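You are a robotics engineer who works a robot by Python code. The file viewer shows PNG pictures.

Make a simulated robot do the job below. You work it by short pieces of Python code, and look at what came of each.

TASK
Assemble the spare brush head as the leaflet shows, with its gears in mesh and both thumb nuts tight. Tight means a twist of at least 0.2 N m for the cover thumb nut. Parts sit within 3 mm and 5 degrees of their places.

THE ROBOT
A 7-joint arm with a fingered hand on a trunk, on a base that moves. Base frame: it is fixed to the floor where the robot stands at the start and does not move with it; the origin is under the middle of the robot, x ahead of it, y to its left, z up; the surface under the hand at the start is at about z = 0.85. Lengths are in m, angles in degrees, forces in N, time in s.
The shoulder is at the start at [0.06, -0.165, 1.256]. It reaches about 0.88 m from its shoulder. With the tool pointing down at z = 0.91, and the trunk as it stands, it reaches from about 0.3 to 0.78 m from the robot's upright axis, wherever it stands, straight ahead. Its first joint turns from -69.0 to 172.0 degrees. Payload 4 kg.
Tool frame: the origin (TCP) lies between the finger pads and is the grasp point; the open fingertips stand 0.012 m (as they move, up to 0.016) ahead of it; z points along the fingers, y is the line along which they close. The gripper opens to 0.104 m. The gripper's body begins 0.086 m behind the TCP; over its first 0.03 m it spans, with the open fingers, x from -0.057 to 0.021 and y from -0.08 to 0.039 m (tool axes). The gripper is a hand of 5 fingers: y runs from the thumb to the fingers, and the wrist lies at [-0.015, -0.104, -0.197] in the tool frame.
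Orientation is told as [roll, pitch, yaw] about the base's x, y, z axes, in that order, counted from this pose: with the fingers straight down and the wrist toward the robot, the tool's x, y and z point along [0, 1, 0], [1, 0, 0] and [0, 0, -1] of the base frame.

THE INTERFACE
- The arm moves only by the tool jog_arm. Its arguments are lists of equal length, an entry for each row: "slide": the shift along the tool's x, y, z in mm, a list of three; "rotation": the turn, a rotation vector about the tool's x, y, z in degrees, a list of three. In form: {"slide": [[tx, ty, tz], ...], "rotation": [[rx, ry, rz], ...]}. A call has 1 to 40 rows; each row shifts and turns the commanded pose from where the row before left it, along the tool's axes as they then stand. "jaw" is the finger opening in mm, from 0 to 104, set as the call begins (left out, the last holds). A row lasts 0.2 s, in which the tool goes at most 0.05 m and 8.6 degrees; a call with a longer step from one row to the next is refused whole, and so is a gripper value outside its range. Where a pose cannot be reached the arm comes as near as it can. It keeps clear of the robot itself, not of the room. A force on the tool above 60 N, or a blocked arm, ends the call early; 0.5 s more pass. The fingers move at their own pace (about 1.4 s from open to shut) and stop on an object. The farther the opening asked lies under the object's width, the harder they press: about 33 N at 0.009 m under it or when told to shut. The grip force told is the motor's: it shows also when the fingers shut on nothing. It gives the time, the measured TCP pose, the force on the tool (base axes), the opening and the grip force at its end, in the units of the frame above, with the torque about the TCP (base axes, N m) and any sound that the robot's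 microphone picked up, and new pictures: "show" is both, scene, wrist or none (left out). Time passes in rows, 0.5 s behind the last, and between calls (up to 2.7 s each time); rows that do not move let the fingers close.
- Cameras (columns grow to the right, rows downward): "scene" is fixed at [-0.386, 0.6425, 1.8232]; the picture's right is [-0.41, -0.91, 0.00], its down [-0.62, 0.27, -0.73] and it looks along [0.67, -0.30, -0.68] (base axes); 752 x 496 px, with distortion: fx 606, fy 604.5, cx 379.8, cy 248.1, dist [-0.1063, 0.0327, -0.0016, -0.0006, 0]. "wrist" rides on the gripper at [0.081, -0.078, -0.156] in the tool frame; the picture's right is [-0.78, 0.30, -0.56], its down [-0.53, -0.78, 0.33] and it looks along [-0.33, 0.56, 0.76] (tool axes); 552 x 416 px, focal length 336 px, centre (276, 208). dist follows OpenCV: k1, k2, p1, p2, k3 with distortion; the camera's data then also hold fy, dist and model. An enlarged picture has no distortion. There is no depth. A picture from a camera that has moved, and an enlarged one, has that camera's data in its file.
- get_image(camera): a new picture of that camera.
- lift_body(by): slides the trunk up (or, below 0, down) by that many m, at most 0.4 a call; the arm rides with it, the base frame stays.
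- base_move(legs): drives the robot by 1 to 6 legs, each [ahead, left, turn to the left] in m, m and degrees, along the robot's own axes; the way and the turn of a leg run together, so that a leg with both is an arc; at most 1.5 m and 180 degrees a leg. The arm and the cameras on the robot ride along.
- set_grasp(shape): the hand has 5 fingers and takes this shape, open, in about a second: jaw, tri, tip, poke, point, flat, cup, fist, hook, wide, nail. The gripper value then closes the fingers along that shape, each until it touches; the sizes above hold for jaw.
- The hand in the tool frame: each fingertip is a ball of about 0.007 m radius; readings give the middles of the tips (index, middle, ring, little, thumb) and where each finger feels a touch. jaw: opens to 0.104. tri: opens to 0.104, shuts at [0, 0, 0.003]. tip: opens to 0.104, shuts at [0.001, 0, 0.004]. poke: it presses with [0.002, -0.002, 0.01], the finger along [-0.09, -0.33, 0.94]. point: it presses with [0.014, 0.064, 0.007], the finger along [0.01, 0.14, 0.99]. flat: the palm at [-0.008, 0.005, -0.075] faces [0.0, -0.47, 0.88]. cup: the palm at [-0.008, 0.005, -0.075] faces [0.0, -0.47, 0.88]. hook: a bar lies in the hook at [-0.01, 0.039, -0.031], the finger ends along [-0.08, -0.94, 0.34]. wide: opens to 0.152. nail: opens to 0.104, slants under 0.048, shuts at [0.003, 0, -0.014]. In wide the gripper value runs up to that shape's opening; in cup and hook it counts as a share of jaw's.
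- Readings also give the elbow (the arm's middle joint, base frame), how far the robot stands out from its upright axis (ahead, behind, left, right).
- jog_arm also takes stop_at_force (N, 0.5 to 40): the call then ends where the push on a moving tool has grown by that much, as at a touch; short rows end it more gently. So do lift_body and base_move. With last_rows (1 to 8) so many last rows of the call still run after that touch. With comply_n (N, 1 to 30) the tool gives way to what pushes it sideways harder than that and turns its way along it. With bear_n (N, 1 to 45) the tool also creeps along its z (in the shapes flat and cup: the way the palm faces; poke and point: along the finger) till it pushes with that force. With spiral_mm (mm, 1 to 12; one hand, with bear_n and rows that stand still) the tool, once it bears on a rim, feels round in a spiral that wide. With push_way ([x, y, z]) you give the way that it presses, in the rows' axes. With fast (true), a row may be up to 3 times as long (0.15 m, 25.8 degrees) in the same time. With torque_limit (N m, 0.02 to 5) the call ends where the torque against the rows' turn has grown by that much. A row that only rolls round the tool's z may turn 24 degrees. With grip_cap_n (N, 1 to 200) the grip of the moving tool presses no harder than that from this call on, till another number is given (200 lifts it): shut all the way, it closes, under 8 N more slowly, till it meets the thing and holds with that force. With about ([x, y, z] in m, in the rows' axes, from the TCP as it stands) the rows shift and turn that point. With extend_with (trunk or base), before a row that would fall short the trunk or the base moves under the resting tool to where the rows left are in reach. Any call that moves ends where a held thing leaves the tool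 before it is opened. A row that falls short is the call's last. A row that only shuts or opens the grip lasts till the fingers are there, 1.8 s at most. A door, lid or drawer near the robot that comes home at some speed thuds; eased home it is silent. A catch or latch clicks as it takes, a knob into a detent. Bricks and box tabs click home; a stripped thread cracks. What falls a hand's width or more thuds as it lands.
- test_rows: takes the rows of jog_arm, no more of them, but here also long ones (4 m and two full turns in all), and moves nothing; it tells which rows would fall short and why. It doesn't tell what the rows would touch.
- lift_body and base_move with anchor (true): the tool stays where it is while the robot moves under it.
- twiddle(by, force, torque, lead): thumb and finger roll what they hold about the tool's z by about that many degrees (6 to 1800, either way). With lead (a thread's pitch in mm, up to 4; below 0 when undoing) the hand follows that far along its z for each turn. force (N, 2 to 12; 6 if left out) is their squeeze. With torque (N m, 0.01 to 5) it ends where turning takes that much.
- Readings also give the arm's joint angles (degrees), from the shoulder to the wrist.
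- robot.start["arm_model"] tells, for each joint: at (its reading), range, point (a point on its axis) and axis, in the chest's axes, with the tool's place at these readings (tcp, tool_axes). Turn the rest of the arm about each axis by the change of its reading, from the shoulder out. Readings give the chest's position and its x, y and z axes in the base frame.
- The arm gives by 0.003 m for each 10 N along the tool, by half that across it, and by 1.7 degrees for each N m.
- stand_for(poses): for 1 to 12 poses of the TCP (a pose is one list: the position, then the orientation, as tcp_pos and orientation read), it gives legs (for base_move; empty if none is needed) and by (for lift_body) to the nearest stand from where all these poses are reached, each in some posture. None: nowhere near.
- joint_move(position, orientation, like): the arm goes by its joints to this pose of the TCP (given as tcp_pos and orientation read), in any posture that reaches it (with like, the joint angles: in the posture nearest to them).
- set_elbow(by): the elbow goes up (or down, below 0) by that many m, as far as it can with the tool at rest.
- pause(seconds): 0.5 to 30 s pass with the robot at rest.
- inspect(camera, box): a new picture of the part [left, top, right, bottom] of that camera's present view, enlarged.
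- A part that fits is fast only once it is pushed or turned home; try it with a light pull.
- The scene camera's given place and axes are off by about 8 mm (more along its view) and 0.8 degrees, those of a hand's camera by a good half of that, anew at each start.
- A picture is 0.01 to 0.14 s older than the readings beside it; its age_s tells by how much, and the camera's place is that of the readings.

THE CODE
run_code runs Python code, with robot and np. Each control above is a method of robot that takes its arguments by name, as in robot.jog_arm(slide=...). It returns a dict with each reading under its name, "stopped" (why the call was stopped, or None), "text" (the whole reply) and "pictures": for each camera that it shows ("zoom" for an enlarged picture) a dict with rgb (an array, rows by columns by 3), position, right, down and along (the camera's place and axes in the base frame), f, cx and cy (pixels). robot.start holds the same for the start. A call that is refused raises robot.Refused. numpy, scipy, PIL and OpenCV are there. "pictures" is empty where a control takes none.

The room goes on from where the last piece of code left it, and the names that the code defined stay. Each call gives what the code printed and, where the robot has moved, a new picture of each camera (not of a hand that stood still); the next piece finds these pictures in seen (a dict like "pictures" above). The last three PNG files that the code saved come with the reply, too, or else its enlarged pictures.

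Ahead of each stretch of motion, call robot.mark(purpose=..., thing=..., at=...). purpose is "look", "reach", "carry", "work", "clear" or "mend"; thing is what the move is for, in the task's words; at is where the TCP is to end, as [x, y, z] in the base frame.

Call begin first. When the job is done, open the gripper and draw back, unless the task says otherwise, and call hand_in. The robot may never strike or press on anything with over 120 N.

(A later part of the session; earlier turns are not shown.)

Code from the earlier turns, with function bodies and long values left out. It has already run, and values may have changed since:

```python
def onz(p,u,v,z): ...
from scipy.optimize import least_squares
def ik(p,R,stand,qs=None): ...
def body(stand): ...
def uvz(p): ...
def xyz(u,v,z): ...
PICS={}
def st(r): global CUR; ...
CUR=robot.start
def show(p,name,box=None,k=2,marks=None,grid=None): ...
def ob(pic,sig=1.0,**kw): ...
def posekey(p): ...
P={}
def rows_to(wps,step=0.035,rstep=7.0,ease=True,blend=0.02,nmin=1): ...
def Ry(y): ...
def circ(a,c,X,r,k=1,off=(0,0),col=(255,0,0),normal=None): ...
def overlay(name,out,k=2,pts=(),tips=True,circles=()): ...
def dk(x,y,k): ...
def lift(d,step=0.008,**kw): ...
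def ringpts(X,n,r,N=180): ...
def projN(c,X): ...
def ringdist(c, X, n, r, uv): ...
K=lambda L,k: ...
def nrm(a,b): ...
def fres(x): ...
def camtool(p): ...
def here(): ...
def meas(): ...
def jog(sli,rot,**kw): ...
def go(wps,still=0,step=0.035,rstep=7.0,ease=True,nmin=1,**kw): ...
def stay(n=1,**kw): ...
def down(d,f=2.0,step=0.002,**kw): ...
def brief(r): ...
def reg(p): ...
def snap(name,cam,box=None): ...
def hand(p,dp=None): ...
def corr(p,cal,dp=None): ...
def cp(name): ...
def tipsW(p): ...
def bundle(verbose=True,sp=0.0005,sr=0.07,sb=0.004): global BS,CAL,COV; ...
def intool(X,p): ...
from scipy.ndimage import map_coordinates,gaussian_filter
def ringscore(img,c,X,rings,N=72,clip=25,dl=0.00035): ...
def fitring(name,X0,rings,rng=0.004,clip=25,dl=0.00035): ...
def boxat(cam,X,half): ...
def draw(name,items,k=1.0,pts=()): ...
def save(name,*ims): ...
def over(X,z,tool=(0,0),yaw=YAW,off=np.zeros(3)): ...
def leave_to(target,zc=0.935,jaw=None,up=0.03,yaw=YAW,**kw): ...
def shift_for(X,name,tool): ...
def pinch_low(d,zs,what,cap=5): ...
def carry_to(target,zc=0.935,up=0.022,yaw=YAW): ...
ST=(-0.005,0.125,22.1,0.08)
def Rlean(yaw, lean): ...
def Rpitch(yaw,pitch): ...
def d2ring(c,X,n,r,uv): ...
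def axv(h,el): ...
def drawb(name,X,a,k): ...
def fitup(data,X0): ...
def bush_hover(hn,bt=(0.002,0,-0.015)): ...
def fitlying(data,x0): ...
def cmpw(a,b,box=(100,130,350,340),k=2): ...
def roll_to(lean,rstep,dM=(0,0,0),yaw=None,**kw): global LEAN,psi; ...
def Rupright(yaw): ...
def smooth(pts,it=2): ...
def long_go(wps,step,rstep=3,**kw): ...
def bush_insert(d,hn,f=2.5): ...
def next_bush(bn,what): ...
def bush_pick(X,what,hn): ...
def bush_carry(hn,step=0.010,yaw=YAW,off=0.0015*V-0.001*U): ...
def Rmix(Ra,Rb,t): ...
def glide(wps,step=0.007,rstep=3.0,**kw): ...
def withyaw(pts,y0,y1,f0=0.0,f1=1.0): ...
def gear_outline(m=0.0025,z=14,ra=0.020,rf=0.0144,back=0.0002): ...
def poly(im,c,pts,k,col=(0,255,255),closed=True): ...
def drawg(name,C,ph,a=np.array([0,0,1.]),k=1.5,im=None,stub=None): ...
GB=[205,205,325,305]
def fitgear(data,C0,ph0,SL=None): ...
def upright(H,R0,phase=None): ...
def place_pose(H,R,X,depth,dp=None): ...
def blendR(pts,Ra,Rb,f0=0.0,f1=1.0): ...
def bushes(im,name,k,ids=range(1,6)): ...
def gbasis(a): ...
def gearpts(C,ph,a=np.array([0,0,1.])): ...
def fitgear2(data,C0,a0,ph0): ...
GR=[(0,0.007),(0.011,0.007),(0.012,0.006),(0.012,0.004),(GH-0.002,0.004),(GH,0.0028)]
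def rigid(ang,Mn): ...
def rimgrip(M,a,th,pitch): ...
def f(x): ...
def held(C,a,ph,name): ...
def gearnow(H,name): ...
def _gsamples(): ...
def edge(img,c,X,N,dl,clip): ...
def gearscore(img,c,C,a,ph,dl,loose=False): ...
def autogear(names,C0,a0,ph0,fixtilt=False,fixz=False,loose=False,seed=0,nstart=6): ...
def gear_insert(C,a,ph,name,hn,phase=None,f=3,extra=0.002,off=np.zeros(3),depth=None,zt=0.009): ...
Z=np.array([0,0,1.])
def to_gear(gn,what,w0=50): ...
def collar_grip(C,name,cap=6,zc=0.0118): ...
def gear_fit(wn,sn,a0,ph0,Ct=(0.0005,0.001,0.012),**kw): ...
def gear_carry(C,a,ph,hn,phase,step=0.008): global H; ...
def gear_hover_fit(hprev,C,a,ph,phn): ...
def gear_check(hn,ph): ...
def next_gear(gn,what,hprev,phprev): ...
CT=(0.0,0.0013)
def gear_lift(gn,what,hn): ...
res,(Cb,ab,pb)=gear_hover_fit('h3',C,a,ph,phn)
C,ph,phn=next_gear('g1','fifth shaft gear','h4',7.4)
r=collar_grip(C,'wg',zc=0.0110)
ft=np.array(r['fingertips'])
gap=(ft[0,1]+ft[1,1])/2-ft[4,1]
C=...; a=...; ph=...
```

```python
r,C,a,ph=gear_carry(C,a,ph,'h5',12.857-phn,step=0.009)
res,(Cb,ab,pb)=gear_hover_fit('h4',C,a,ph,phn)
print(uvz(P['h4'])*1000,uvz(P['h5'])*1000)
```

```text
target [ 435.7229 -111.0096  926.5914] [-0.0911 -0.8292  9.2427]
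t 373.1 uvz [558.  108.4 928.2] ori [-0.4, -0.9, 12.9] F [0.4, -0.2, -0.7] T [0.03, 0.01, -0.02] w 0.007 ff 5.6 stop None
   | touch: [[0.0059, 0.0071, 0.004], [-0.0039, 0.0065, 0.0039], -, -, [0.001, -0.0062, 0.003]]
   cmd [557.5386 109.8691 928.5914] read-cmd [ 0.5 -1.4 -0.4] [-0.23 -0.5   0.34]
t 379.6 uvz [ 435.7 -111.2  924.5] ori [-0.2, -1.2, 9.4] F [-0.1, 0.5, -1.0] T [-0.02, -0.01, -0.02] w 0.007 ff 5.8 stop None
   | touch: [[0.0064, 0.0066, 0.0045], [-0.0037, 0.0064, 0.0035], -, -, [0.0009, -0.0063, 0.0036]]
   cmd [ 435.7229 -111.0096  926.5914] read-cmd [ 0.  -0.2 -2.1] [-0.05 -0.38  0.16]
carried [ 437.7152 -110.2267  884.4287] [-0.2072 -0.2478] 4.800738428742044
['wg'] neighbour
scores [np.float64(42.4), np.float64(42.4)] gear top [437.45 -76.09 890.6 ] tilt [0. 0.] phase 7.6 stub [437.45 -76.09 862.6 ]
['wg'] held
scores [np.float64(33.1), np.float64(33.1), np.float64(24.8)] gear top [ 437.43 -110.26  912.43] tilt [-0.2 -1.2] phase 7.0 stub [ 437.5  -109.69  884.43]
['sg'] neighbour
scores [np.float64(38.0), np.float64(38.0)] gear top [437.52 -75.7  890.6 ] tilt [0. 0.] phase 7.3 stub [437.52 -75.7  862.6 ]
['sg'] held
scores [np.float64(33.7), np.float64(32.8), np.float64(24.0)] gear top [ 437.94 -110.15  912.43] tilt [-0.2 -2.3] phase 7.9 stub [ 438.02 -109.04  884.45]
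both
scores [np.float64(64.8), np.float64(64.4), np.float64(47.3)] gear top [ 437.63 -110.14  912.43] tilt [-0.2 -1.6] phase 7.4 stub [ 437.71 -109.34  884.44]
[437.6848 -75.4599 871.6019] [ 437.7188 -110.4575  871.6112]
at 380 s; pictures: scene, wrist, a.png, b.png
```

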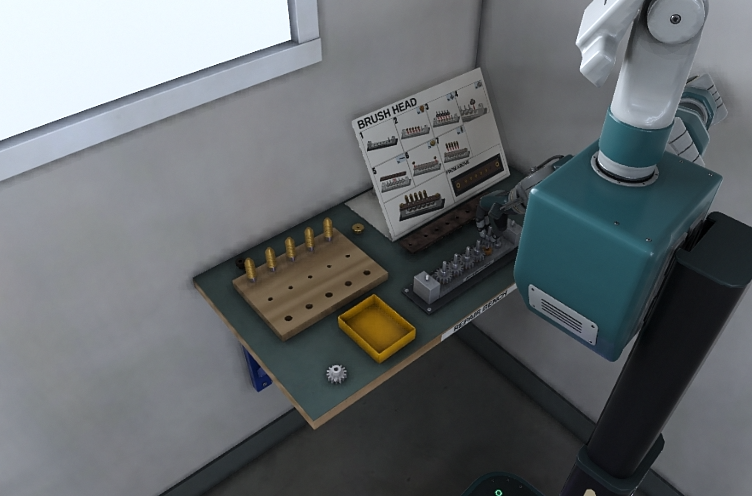

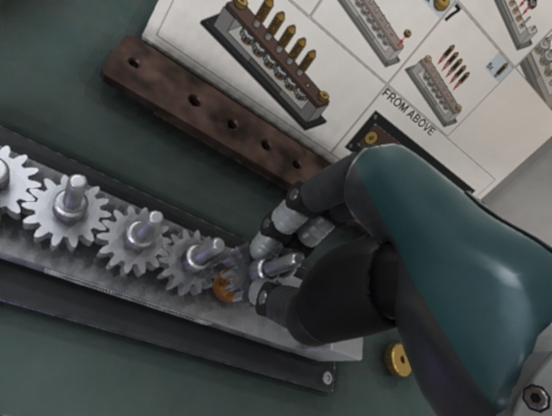

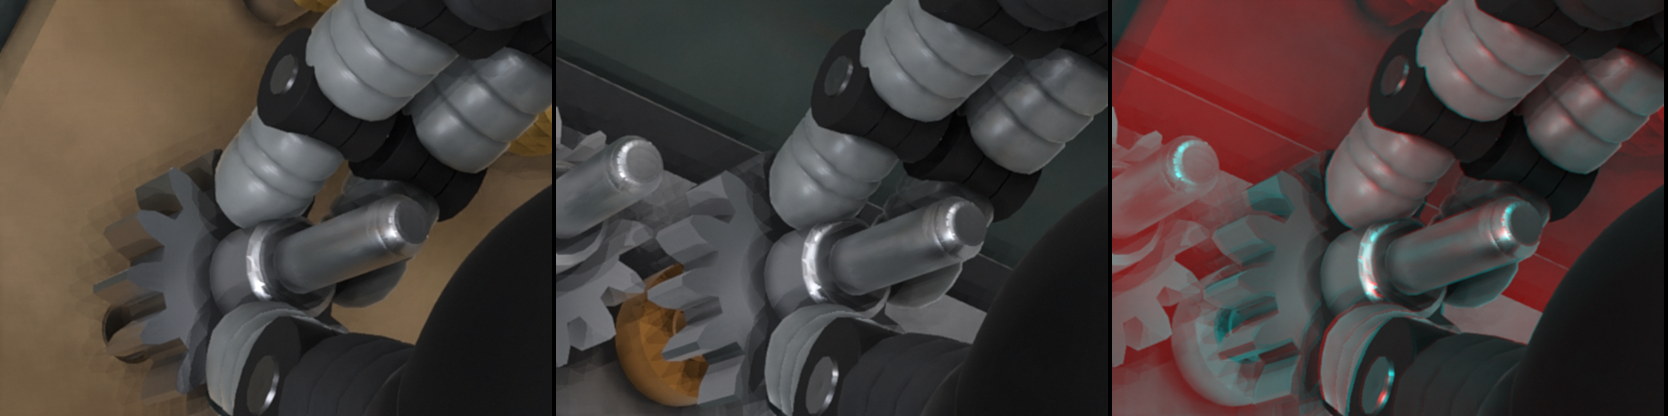

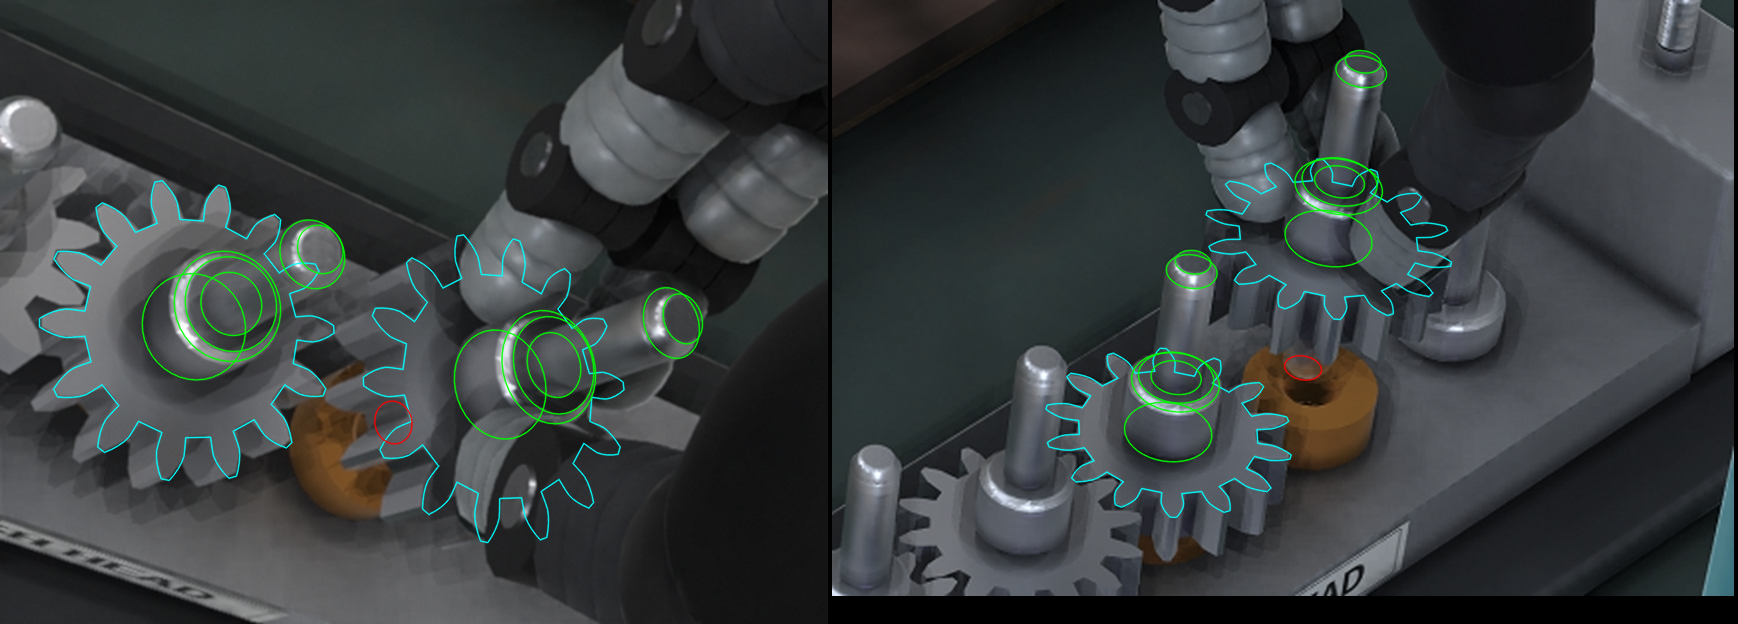

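```python
r=gear_insert(Cb,nrm(np.radians(-0.2),np.radians(-1.3)),7.3,'k3','h5',phase=12.857-7.5,off=xyz(-0.0001,-0.0002,0),extra=0.004)
gear_check('h5',5.4)
# the loose gear, from the scene camera
cs=cp('sL')
Cl0=onz(cs,*dk(478,325,1.3),0.860)
best=None
for z in (0.859,0.860,0.861):
    Cl,_,phl=autogear(['sL'],onz(cs,*dk(478,325,1.3),z),Z,0,fixtilt=True,fixz=True,loose=True,nstart=8)
def f(x):
    X=np.r_[Cl[:2],x[0]/1000];return d2ring(cs,X,Z,x[1]/1000,K([(381,253),(472,177),(563,250),(472,329),(405,203),(538,302),(405,305),(540,202)],1.3))
s=least_squares(f,[874,9]);print('hub top z, r',s.x,'for gear top',Cl[2],s.fun.round(2))
im=show(PICS['sL'],None,k=1.3);poly(im,cs,gearpts(Cl,phl),1.3);circ(im,cs,np.r_[Cl[:2],s.x[0]/1000],s.x[1]/1000,1.3,normal=Z);save('c.png',im)
```

```text
turn [-1.3 -0.2 -1.9] g0-p [-0.  -0.2 -1.3] end z 900.8 (seated 904.8)
t 382.5 uvz [ 436.9 -112.4  902.1] ori [-1.4, -1.1, 7.7] F [-0.1, 0.0, -0.6] T [-0.02, 0.01, 0.01] w 0.0071 ff 5.8 stop stopped in row 11: the force on the tool changed by as much as was asked; the commanded pose now lies on the row's line, as far along as the tool got
   | touch: [[0.006, 0.0067, 0.004], [-0.0038, 0.006, 0.0027], -, -, [0.0005, -0.0064, 0.0033]]
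   cmd [ 435.7187 -111.1965  902.0539] read-cmd [ 1.2 -1.2  0. ] [ 0.06 -0.3   0.37]
scores [np.float64(19.4), np.float64(19.2), np.float64(18.6), np.float64(18.6), np.float64(18.5), np.float64(18.2), np.float64(18.1), np.float64(16.6)] gear top [396.84 351.78 859.  ] tilt [0. 0.] phase 23.9 stub [396.84 351.78 831.  ]
scores [np.float64(19.5), np.float64(18.6), np.float64(18.6), np.float64(18.6), np.float64(18.5), np.float64(18.2), np.float64(18.2), np.float64(18.1)] gear top [396.33 352.3  860.  ] tilt [0. 0.] phase 24.5 stub [396.33 352.3  832.  ]
scores [np.float64(19.4), np.float64(18.6), np.float64(18.6), np.float64(18.6), np.float64(18.6), np.float64(18.6), np.float64(18.1), np.float64(18.1)] gear top [395.73 352.7  861.  ] tilt [0. 0.] phase 24.6 stub [395.73 352.7  833.  ]
hub top z, r [873.8428   8.9187] for gear top 0.861 [-0.12 -0.04  0.11 -0.11 -0.2   0.03  0.04  0.26]
at 382 s; pictures: scene, wrist, b.png, c.png
```

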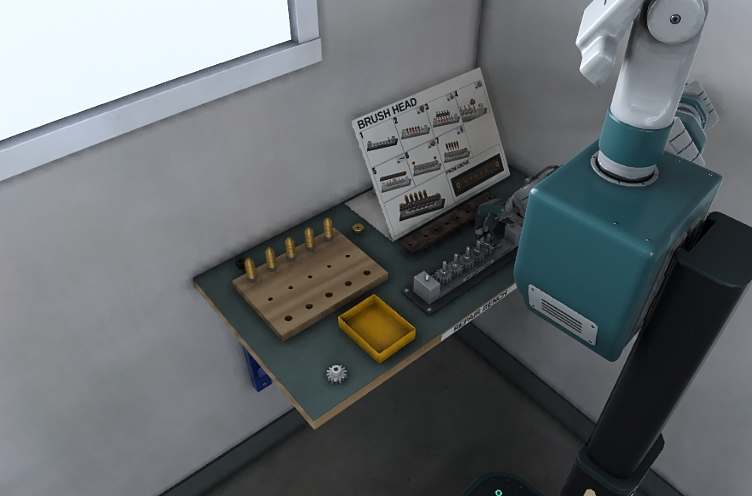

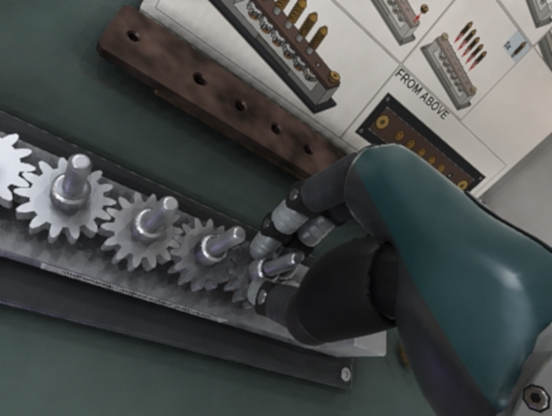

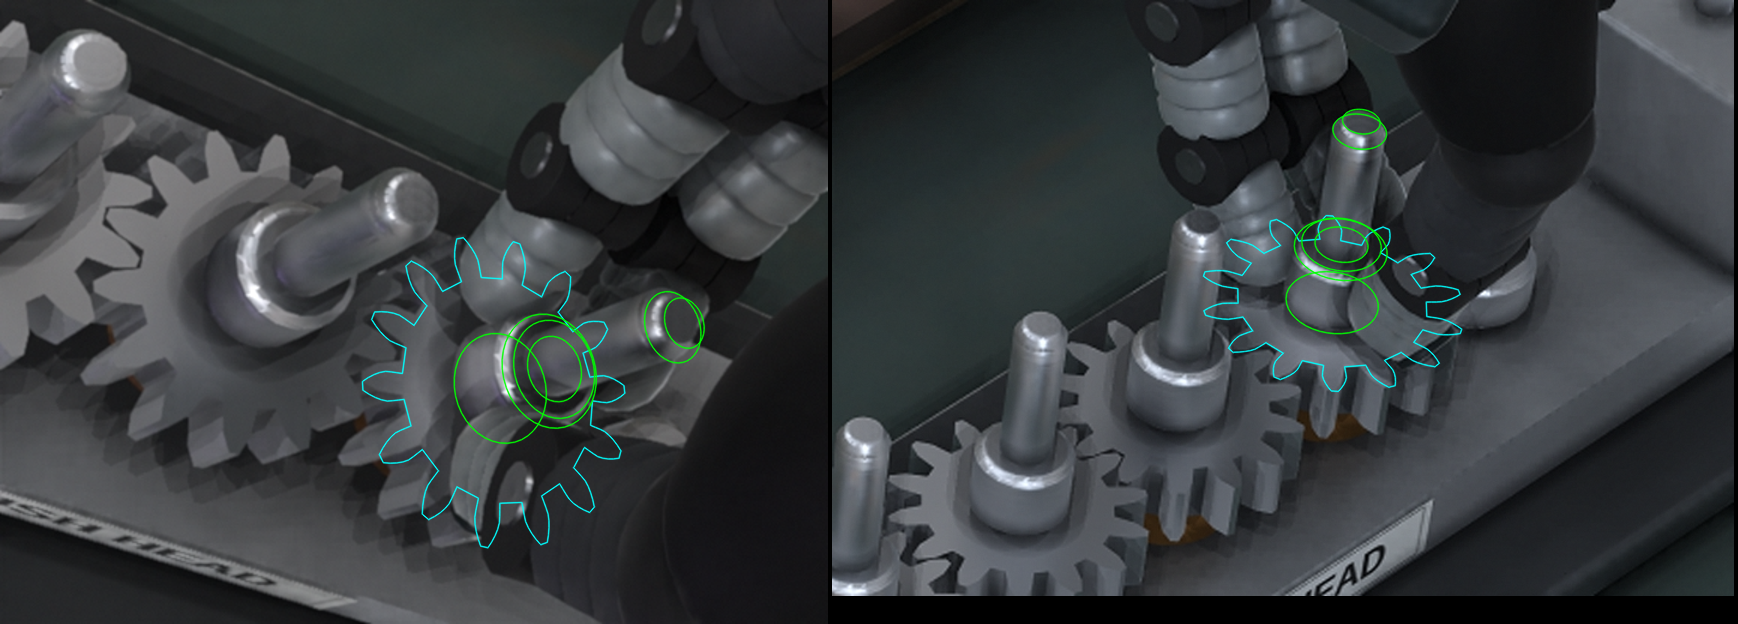

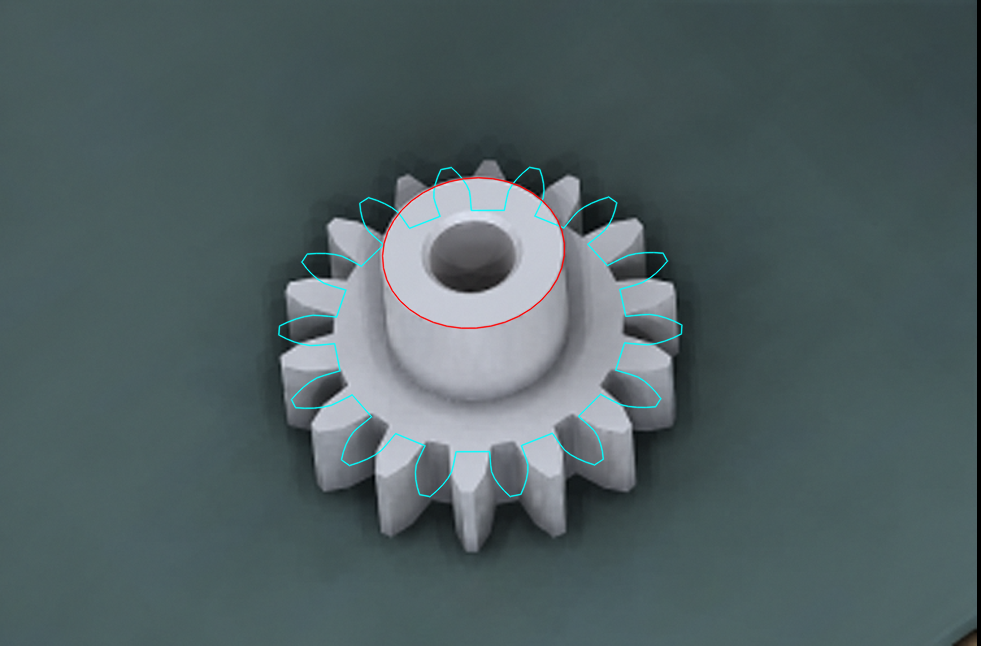

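```python
Cl,_,phl=autogear(['sL'],onz(cs,*dk(478,325,1.3),0.8595),Z,12,fixtilt=True,fixz=True,loose=True,nstart=4)
s=least_squares(f,[874,9]);print('hub top z, r',s.x,'for gear top',Cl[2],s.fun.round(2))
im=show(PICS['sL'],None,k=1.3);poly(im,cs,gearpts(Cl,phl),1.3);poly(im,cs,gearpts(Cl-0.01*Z,phl),1.3,(0,255,0));circ(im,cs,np.r_[Cl[:2],s.x[0]/1000],s.x[1]/1000,1.3,normal=Z);save('c.png',im)
for y in (16.7,30,42.4,55): print(y,ik(Cl+[0,0,0.012],Ry(y),ST))
print(CUR['joint angles'] if 'joint angles' in CUR else [k for k in CUR])
```

```text
scores [np.float64(27.5), np.float64(27.5), np.float64(27.5), np.float64(27.5)] gear top [397.48 351.73 859.5 ] tilt [0. 0.] phase 11.3 stub [397.48 351.73 831.5 ]
hub top z, r [871.0849   8.9442] for gear top 0.8595 [ 0.01 -0.05 -0.01 -0.1  -0.13 -0.04  0.14  0.16]
16.7 (array([ 29.4773,  -3.2249, -79.8443,  89.5608,  -8.2854, -94.5372,  83.9357]), np.float64(0.009748851945301513), np.float64(19.77513447878752))
30 (array([ 31.3353,   1.058 , -81.1922,  93.4343,  -4.2907, -86.7942,  74.7614]), np.float64(0.011531132605885877), np.float64(24.058014343967805))
42.4 (array([ 30.8358,   4.2916, -79.4074,  95.9279,  -1.1613, -78.9823,  62.7785]), np.float64(0.0008273787236046047), np.float64(27.291586609159637))
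55 (array([ 31.923 ,   7.2781, -78.6211,  97.2441,   5.051 , -71.2558,  50.8194]), np.float64(0.0003183127082153937), np.float64(30.278098517301625))
[41.1, 74.4, -89.1, 127.4, 5.3, -63.2, 96.8]
at 382 s; pictures: c.png
```

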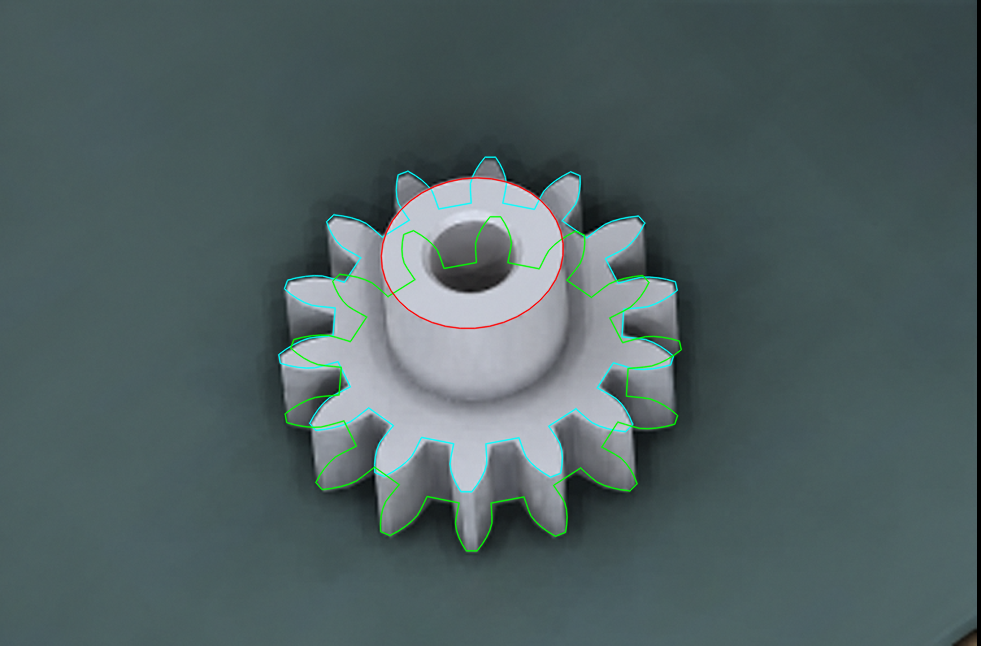

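```python
p,R=here()
robot.mark(purpose='clear',thing='shaft gear',at=[p[0],p[1],0.945])
stay(1,jaw=26)
YL=36;R1=Ry(YL);g=over(Cl,0.897,CT,YL)
robot.mark(purpose='reach',thing='loose gear',at=[g[0],g[1],0.872])
d=g-p;d[2]=0;d/=np.linalg.norm(d)
wps=[(p+[0,0,0.028],R),(np.r_[(p+0.002*d)[:2],0.943],R),(np.r_[(p+0.03*d)[:2],0.955],Rmix(R,R1,0.1)),(np.r_[(p+0.24*d)[:2],0.955],Rmix(R,R1,0.6)),(np.r_[(g-0.04*d)[:2],0.925],R1),(np.r_[(g-0.005*d)[:2],0.907],R1),(g,R1)]
sli,rot=rows_to(wps,0.03,7);t=robot.test_rows(slide=[list(map(float,s_)) for s_ in sli],rotation=[list(map(float,s_)) for s_ in rot]);print(t['text'])
```

```text
t 384.0 uvz [ 436.8 -112.5  902.2] ori [-1.4, -1.1, 7.7] F [0.6, 0.2, 1.1] T [0.01, -0.03, -0.01] w 0.0261 ff 0.0 stop None
   | mean force: [0.3, 0.14, -0.11]
   cmd [ 435.7187 -111.1965  902.0539] read-cmd [ 1.1 -1.3  0.1] [ 0.06 -0.3   0.37]
every row is in reach
fingertips at the last pose, as now bent (base frame): [[0.289, 0.468, 0.892], [0.3, 0.454, 0.893], [0.288, 0.425, 0.953], [0.293, 0.415, 0.96], [0.262, 0.436, 0.893]]
at 384 s; pictures: scene, wrist
```

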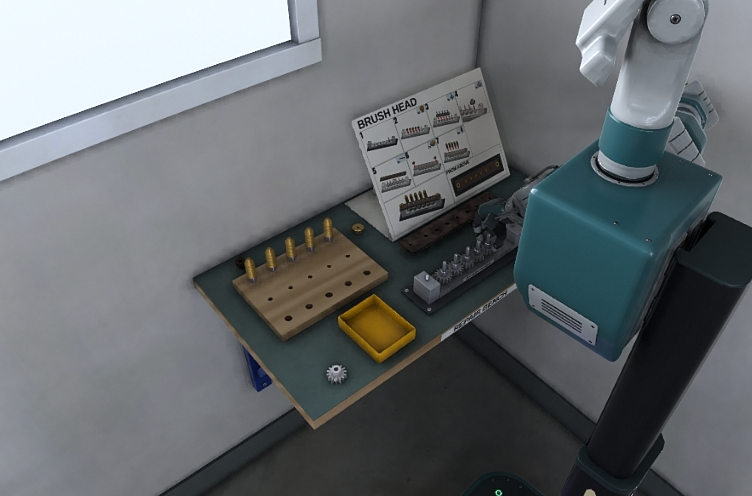

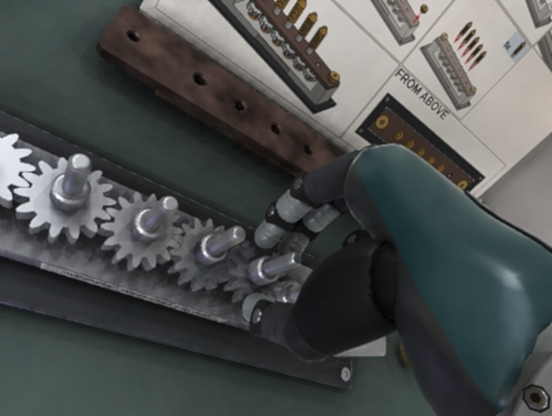

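```python
r=go(wps,step=0.03)
snap('wg','wrist',[185,205,325,345]);snap('sg','scene',boxat('scene',Cl+[0,0,0.015],30))
C,a,ph=autogear(['wg'],Cl,Z,11.3,fixtilt=True,fixz=True,loose=True,nstart=3)
print('in tool',intool(C,PICS['wg'])*1000)
GRs=GR;GRl=[(0,0.009),(0.012,0.009),(0.012,0.0047)];GR=GRl
save('a.png',drawg('wg',C,ph,a),drawg('sg',C,ph,a,k=1.2));GR=GRs
snap('sh','scene',boxat('scene',P['h5']+[0,0,0.025],30))
Ca,aa,phn=autogear(['sh'],P['h5']+[0,0,0.019],Z,5.4,fixtilt=True,fixz=True,nstart=3)
im=drawg('sh',Ca,phn,aa,k=1.2);circ(im,cp('sh'),P['pin'],0.0028,1.2,normal=Z);save('b.png',im)
```

```text
t 388.4 uvz [394.9 350.8 895.9] ori [-0.5, -0.6, 35.9] F [0.7, -0.1, 0.4] T [-0.03, 0.04, 0.0] w 0.0261 ff 0.0 stop None
   cmd [396.2554 351.296  897.    ] read-cmd [-1.4 -0.5 -1.1] [-0.05 -0.78 -0.1 ]
scores [np.float64(24.5), np.float64(24.5), np.float64(24.5)] gear top [397.97 351.68 859.5 ] tilt [0. 0.] phase 11.5 stub [397.97 351.68 831.5 ]
in tool [ 0.7073  3.0658 35.9419]
scores [np.float64(16.4), np.float64(16.2), np.float64(15.9)] gear top [ 437.93 -110.6   890.61] tilt [0. 0.] phase 4.0 stub [ 437.93 -110.6   862.61]
at 388 s; pictures: scene, wrist, a.png, b.png
```

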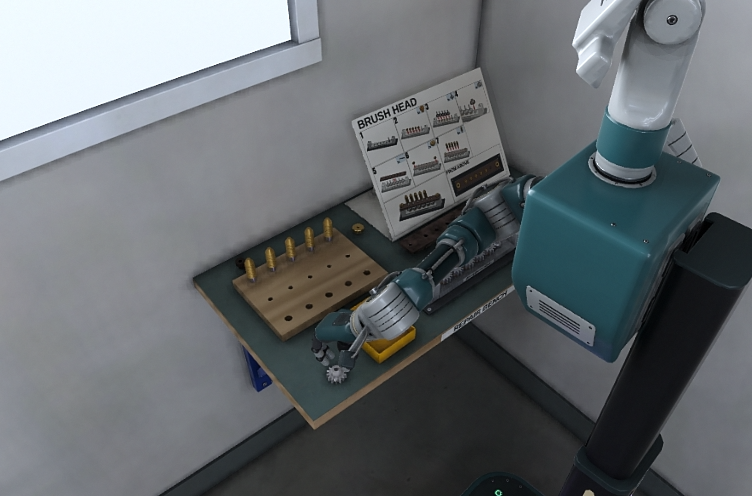

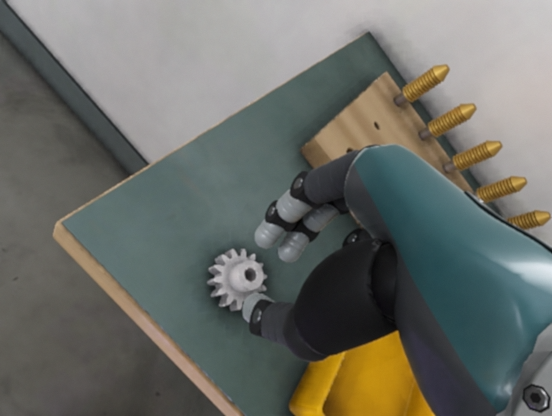

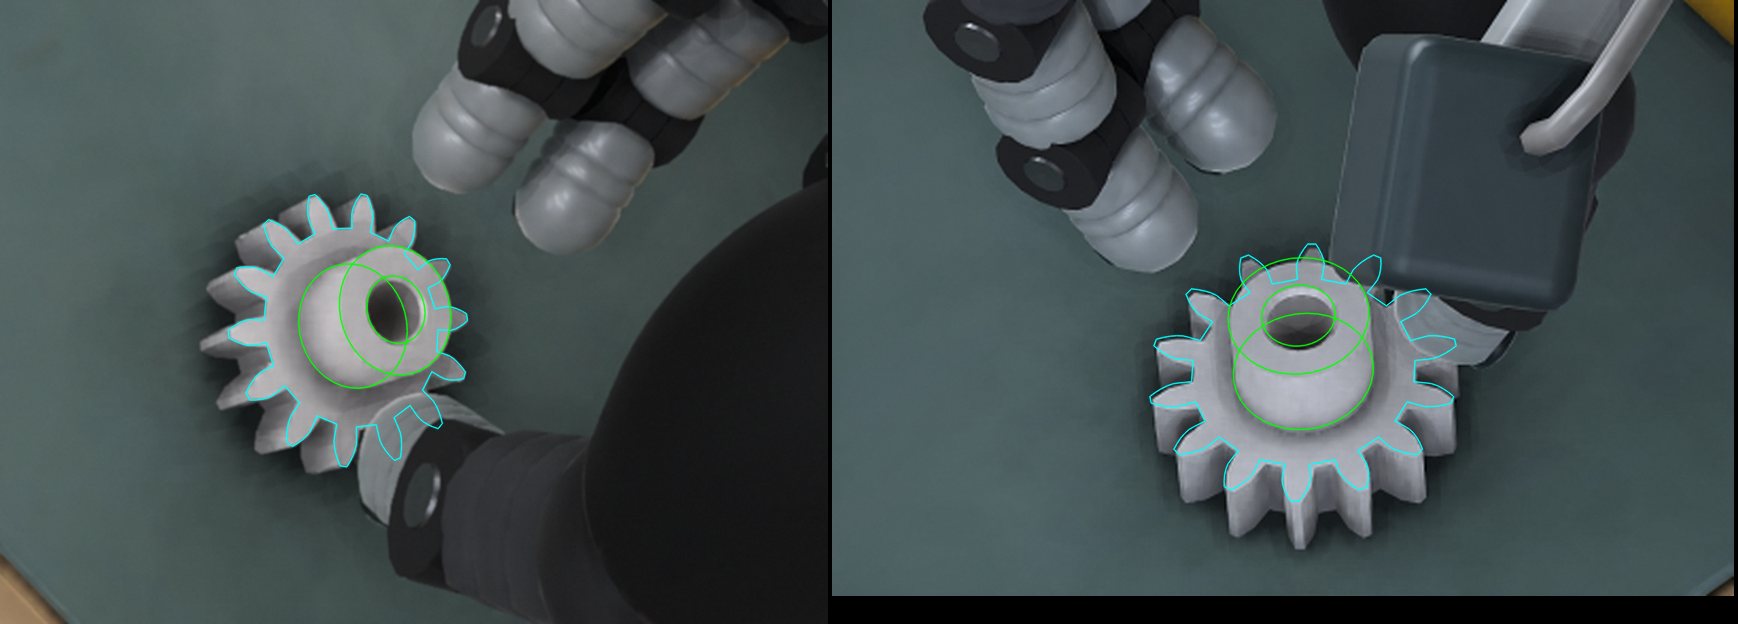

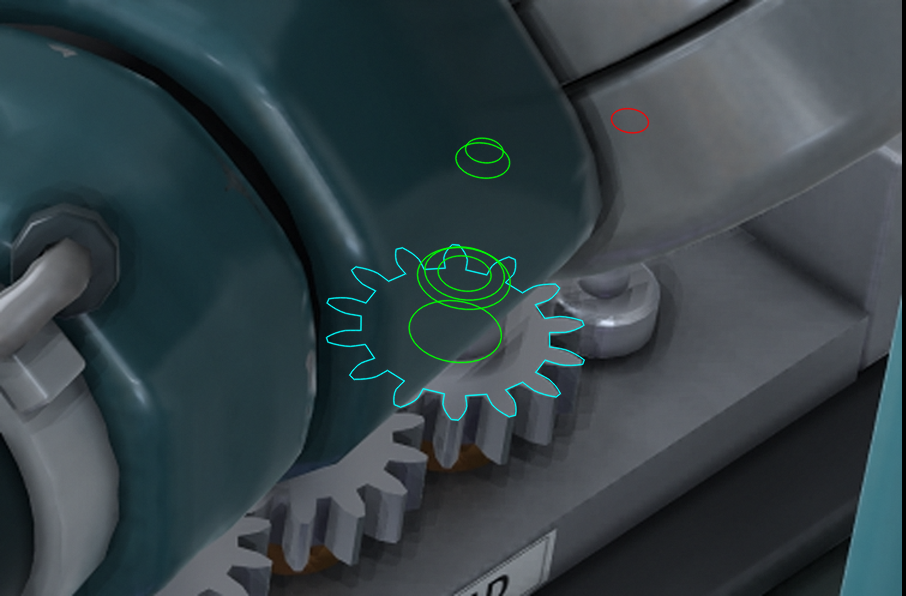

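```python
p,R=here();T_,R_=hand(PICS['wg']);q=p+(C-(T_+R_@np.array([0,0.001,0.0116])));print('move',uvz(q-p)*1000)
assert np.linalg.norm((q-p)[:2])<0.006 and -0.03<(q-p)[2]<0
go([(q+[0,0,0.014],R),(q+[0,0,0.005],R)],step=0.010)
r=down(0.005,2.0,0.0017)
snap('k0','wrist',GB)
r=stay(2,jaw=0,grip_cap_n=6);print(r['fingertips'])
snap('k1','wrist',GB)
ft=np.array(r['fingertips']);gap=(ft[0,1]+ft[1,1])/2-ft[4,1];print(gap)
if 0.024<gap<0.031:
    p,R=here()
    robot.mark(purpose='carry',thing='loose gear',at=list(over(P['pin'],0.903,CT)))
    r=go([(p+[0,0,0.016],R)],step=0.004,ease=False);print(r['fingertips'])
    snap('k2','wrist',GB);snap('sg','scene',boxat('scene',Cl+[0,0,0.02],30))
    C,a,ph=gear_fit('k2','sg',Z,11.5,loose=True,nstart=4)
    cmpw('k1','k2',(0,0,552,416),1)
    GR=GRl;save('b.png',drawg('k2',C,ph,a),drawg('sg',C,ph,a,k=1.2));GR=GRs
```

```text
move [  2.0309   1.2474 -24.3232]
t 390.2 uvz [397.8 351.8 877. ] ori [-0.5, -0.7, 35.9] F [-0.5, -0.1, 0.0] T [-0.04, 0.01, 0.02] w 0.0261 ff 0.1 stop None
   cmd [398.2862 352.5433 877.6768] read-cmd [-0.5 -0.7 -0.7] [ 0.01 -0.86 -0.1 ]
t 391.4 uvz [397.4 351.1 872.1] ori [-0.5, -0.7, 35.9] F [-0.1, -0.1, -0.8] T [0.0, 0.02, -0.02] w 0.0261 ff 0.2 stop None
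   cmd [398.2862 352.5433 872.6768] read-cmd [-0.9 -1.4 -0.6] [ 0.01 -0.86 -0.1 ]
t 392.7 uvz [397.6 351.4 871.9] ori [-0.5, -0.7, 35.9] F [-0.6, -0.1, 0.1] T [0.01, -0.01, -0.02] w 0.0168 ff 4.2 stop None
   | mean force: [0.23, -0.13, 0.52]
   | touch: [[0.0085, 0.01, 0.0057], [-0.0028, 0.005, 0.0033], -, -, [0.0009, -0.0073, 0.0024]]
   cmd [398.2862 352.5433 872.6768] read-cmd [-0.6 -1.2 -0.8] [ 0.01 -0.86 -0.1 ]
[[0.008, 0.015, 0.0034], [-0.0083, 0.009, 0.002], [-0.0249, -0.0071, -0.0585], [-0.0361, -0.0082, -0.0646], [0.001, -0.0133, 0.0025]]
0.0253
t 394.3 uvz [397.9 350.5 887.8] ori [-0.4, -0.7, 35.9] F [-0.4, 0.0, -0.7] T [0.0, -0.02, -0.01] w 0.0083 ff 6.2 stop None
   | touch: [[0.0084, 0.0092, 0.0046], [-0.0027, 0.0046, 0.0023], -, -, [0.0005, -0.0076, 0.0038]]
   cmd [398.2862 352.5433 888.6768] read-cmd [-0.4 -2.  -0.9] [ 0.09 -0.8  -0.1 ]
[[0.009, 0.0143, 0.0043], [-0.0082, 0.0064, 0.0029], [-0.0243, -0.0055, -0.0649], [-0.0375, -0.0065, -0.0703], [0.0, -0.0123, 0.0019]]
scores [np.float64(30.9), np.float64(28.8), np.float64(27.6), np.float64(26.6)] gear top [394.67 355.4  875.77] tilt [-0.9 -2.1] phase 11.4 stub [395.12 356.44 847.79]
at 394 s; pictures: scene, wrist, a.png, b.png
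```

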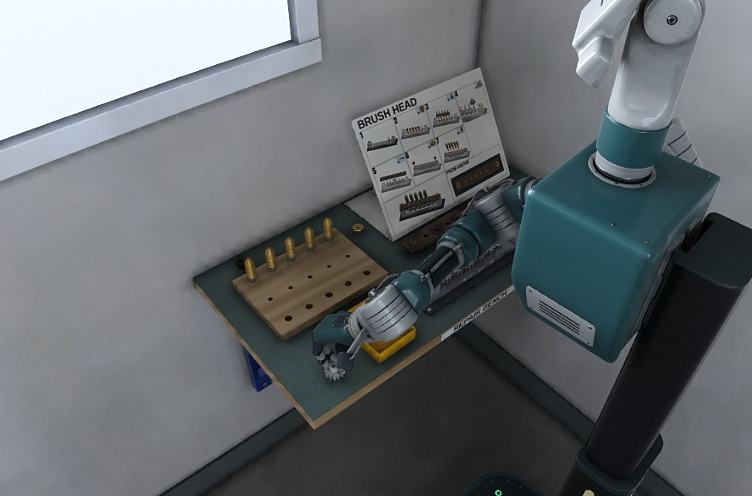

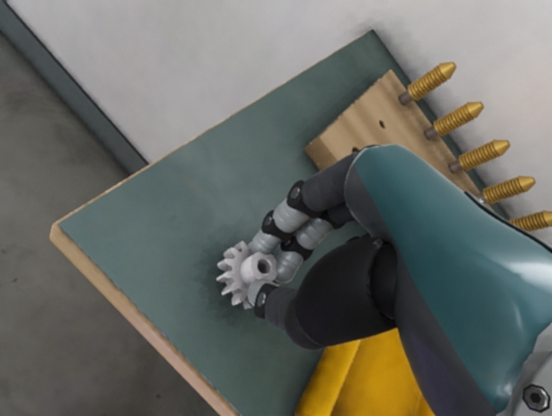

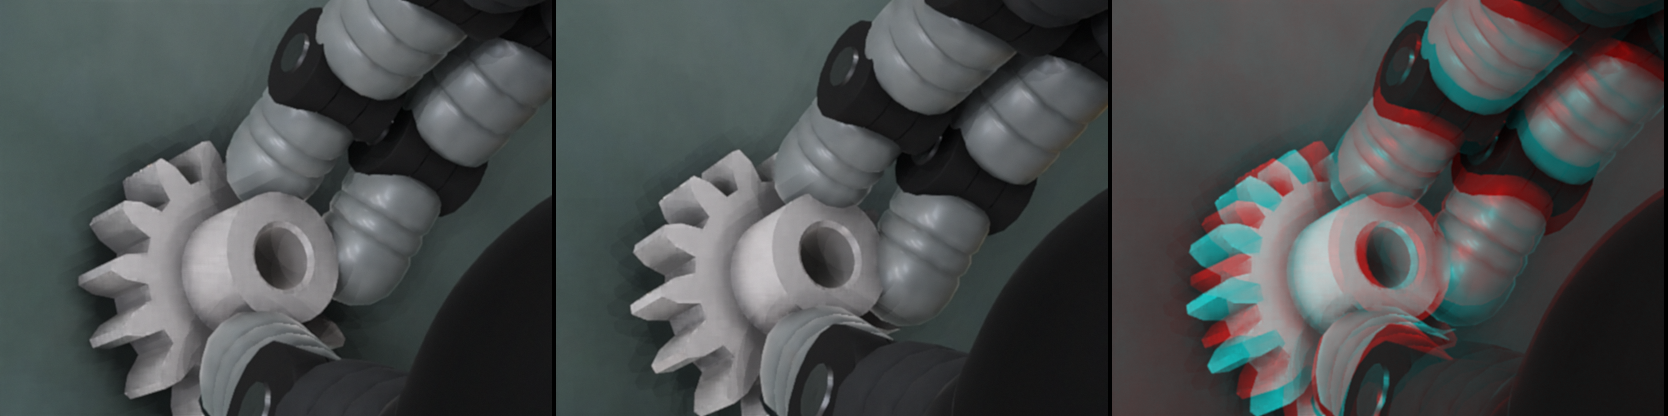

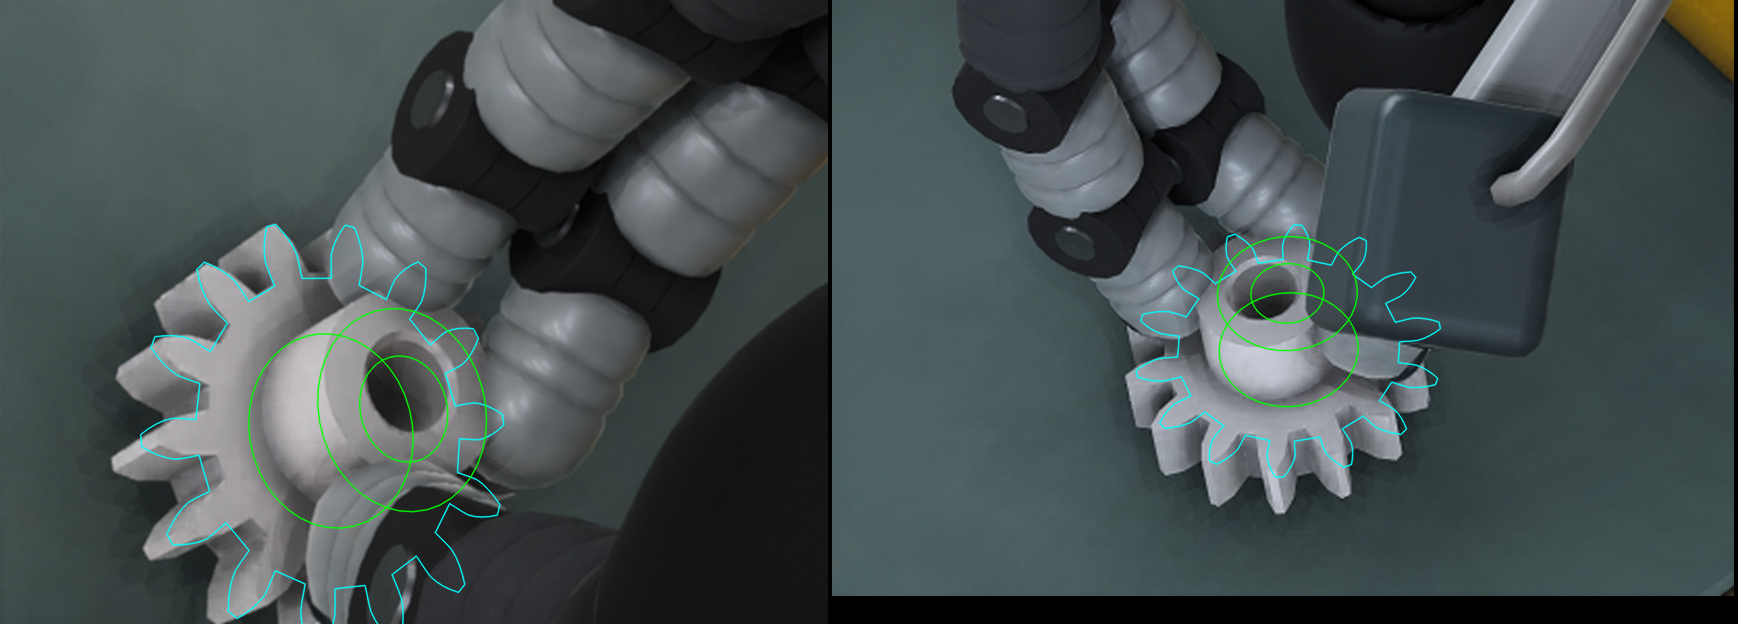

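```python
p,R=here()
robot.mark(purpose='mend',thing='loose gear',at=list(p-[0,0,0.015]))
r=go([(p-[0,0,0.0145],R)],step=0.004,ease=False,stop_at_force=2.5)
r=stay(1,jaw=27)
snap('wg','wrist',[185,205,325,345]);snap('sg','scene',boxat('scene',Cl+[0,0,0.01],30))
T_,R_=hand(PICS['wg']);X0=T_+R_@np.array([0.004,0,0.013]);X0[2]=0.8595
cands=[autogear(['wg'],X0,Z,p_,fixtilt=True,fixz=True,loose=True,nstart=3) for p_ in (2,11,20)]
sc=[gearscore(gaussian_filter(PICS['wg']['rgb'].astype(np.float32),(1,1,0)),cp('wg'),*c_,0.0003,True) for c_ in cands]
C,a,ph=cands[int(np.argmax(sc))];print(sc,'in tool',intool(C,PICS['wg'])*1000)
GR=GRl;save('a.png',drawg('wg',C,ph,a),drawg('sg',C,ph,a,k=1.2));GR=GRs
print(r['fingertips'])
```

```text
t 395.6 uvz [397.9 351.  872.9] ori [-0.4, -0.7, 35.9] F [0.7, 0.5, 0.9] T [-0.01, 0.0, -0.02] w 0.0068 ff 6.0 stop None
   | touch: [[0.0085, 0.0084, 0.0054], [-0.003, 0.0047, 0.0046], -, -, [0.0014, -0.0069, 0.0031]]
   cmd [398.2862 352.5433 874.1768] read-cmd [-0.4 -1.6 -1.3] [ 0.09 -0.8  -0.1 ]
t 397.2 uvz [398.1 351.2 872.4] ori [-0.5, -0.7, 35.9] F [1.0, 0.1, 0.6] T [0.02, 0.0, 0.01] w 0.0276 ff 0.1 stop None
   | mean force: [0.04, 0.02, -0.12]
   cmd [398.2862 352.5433 874.1768] read-cmd [-0.2 -1.3 -1.8] [ 0.01 -0.86 -0.1 ]
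scores [np.float64(17.6), np.float64(16.7), np.float64(16.5)] gear top [395.05 356.08 859.5 ] tilt [0. 0.] phase 23.6 stub [395.05 356.08 831.5 ]
scores [np.float64(23.1), np.float64(17.1), np.float64(16.1)] gear top [397.3  356.79 859.5 ] tilt [0. 0.] phase 15.4 stub [397.3  356.79 831.5 ]
scores [np.float64(23.3), np.float64(17.5), np.float64(16.7)] gear top [396.96 356.6  859.5 ] tilt [0. 0.] phase 15.8 stub [396.96 356.6  831.5 ]
[np.float32(19.050524), np.float32(23.717384), np.float32(24.001715)] in tool [ 5.3756  0.2521 12.6028]
[[0.0081, 0.0206, 0.0044], [-0.0084, 0.0211, 0.0039], [-0.0251, -0.0065, -0.0582], [-0.0369, -0.0082, -0.0635], [-0.0003, -0.0223, 0.0026]]
at 397 s; pictures: scene, wrist, a.png
```

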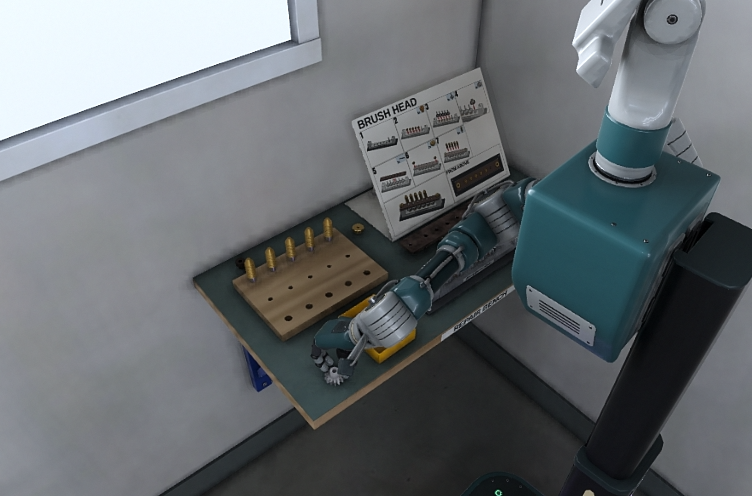

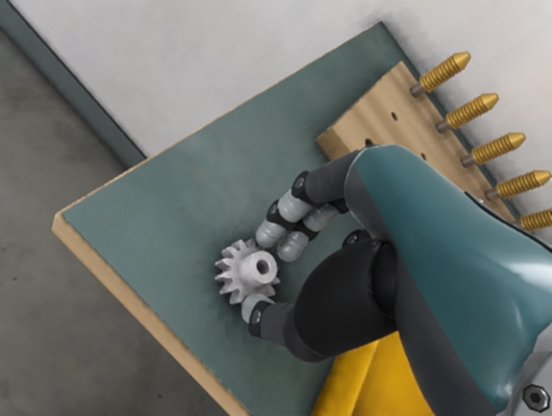

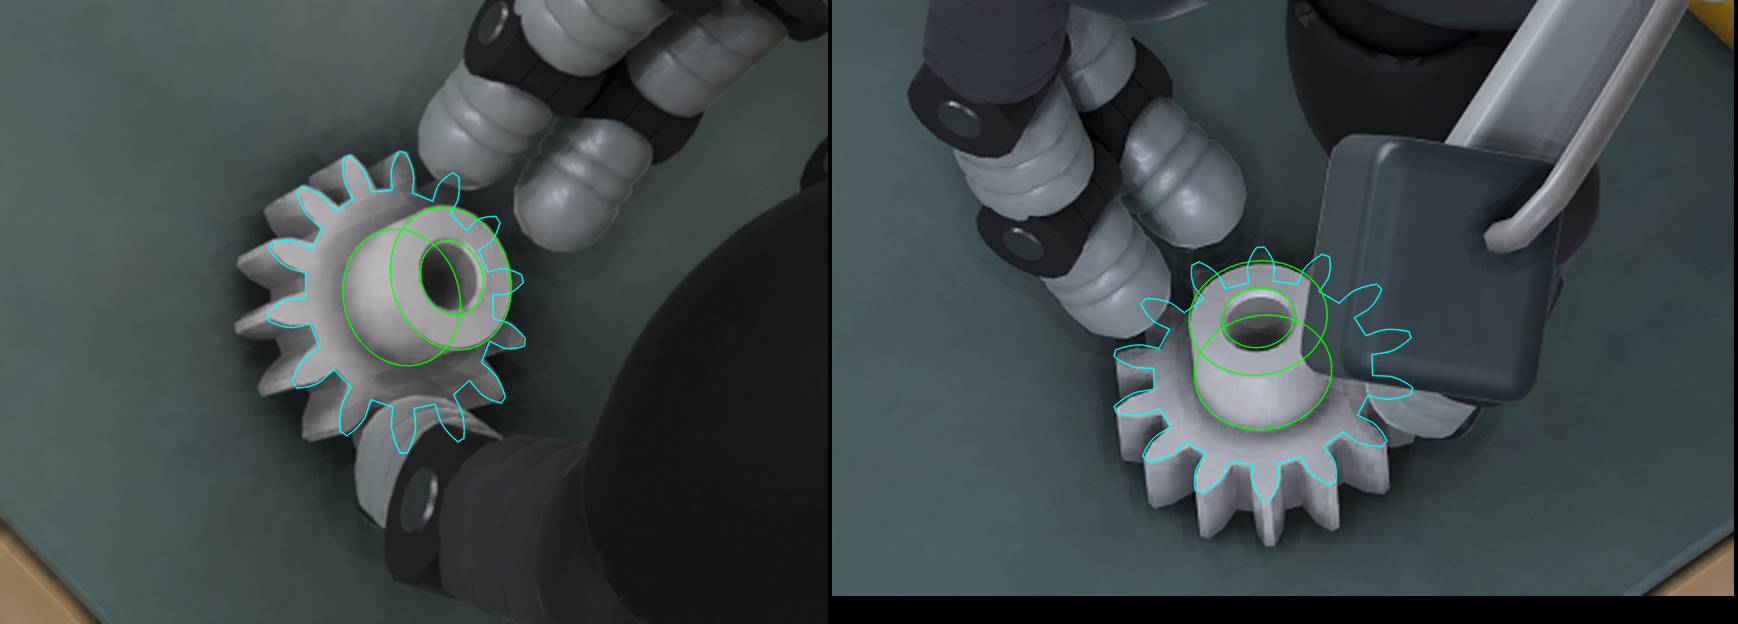

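```python
p,R=here();T_,R_=hand(PICS['wg']);q=p+(C-(T_+R_@np.array([-0.0006,0.0007,0.0129])));print('move',uvz(q-p)*1000)
assert np.linalg.norm(q-p)<0.008
r=go([(q,R)],step=0.004,ease=False)
snap('k0','wrist',GB)
C0,a0,ph0=autogear(['k0'],C,Z,ph,fixtilt=True,fixz=True,loose=True,nstart=2);e=intool(C0,PICS['k0'])*1000;print('in tool',e)
if abs(e[0]+0.6)<1.0:
    r=stay(2,jaw=0,grip_cap_n=6);print(r['fingertips'])
    snap('k1','wrist',GB);cmpw('k0','k1',(0,0,552,416),1)
```

```text
move [-2.3923  5.4968  0.2426]
t 398.0 uvz [397.2 357.4 871.2] ori [-0.5, -0.7, 35.9] F [-0.3, -0.5, -0.6] T [-0.01, 0.01, 0.03] w 0.0276 ff 0.1 stop None
   cmd [395.8939 358.0401 874.4195] read-cmd [ 1.3 -0.6 -3.2] [ 0.01 -0.86 -0.1 ]
scores [np.float64(20.7), np.float64(20.7)] gear top [396.09 356.8  859.5 ] tilt [0. 0.] phase 15.2 stub [396.09 356.8  831.5 ]
in tool [-0.1173 -0.5298 11.205 ]
t 399.7 uvz [397.5 356.9 871.1] ori [-0.4, -0.7, 35.9] F [-0.2, 0.4, 0.2] T [0.0, 0.0, 0.01] w 0.0101 ff 6.0 stop None
   | mean force: [0.04, 0.09, 0.17]
   | touch: [[0.005, 0.0076, 0.0042], [-0.0057, 0.0066, 0.0041], -, -, [0.0011, -0.0073, 0.0042]]
   cmd [395.8939 358.0401 874.4195] read-cmd [ 1.6 -1.1 -3.3] [ 0.09 -0.8  -0.1 ]
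[[0.0093, 0.0107, 0.0043], [-0.0092, 0.0101, 0.004], [-0.0253, -0.0068, -0.0636], [-0.0358, -0.009, -0.0686], [0.0003, -0.0132, 0.0032]]
at 400 s; pictures: scene, wrist, a.png
```

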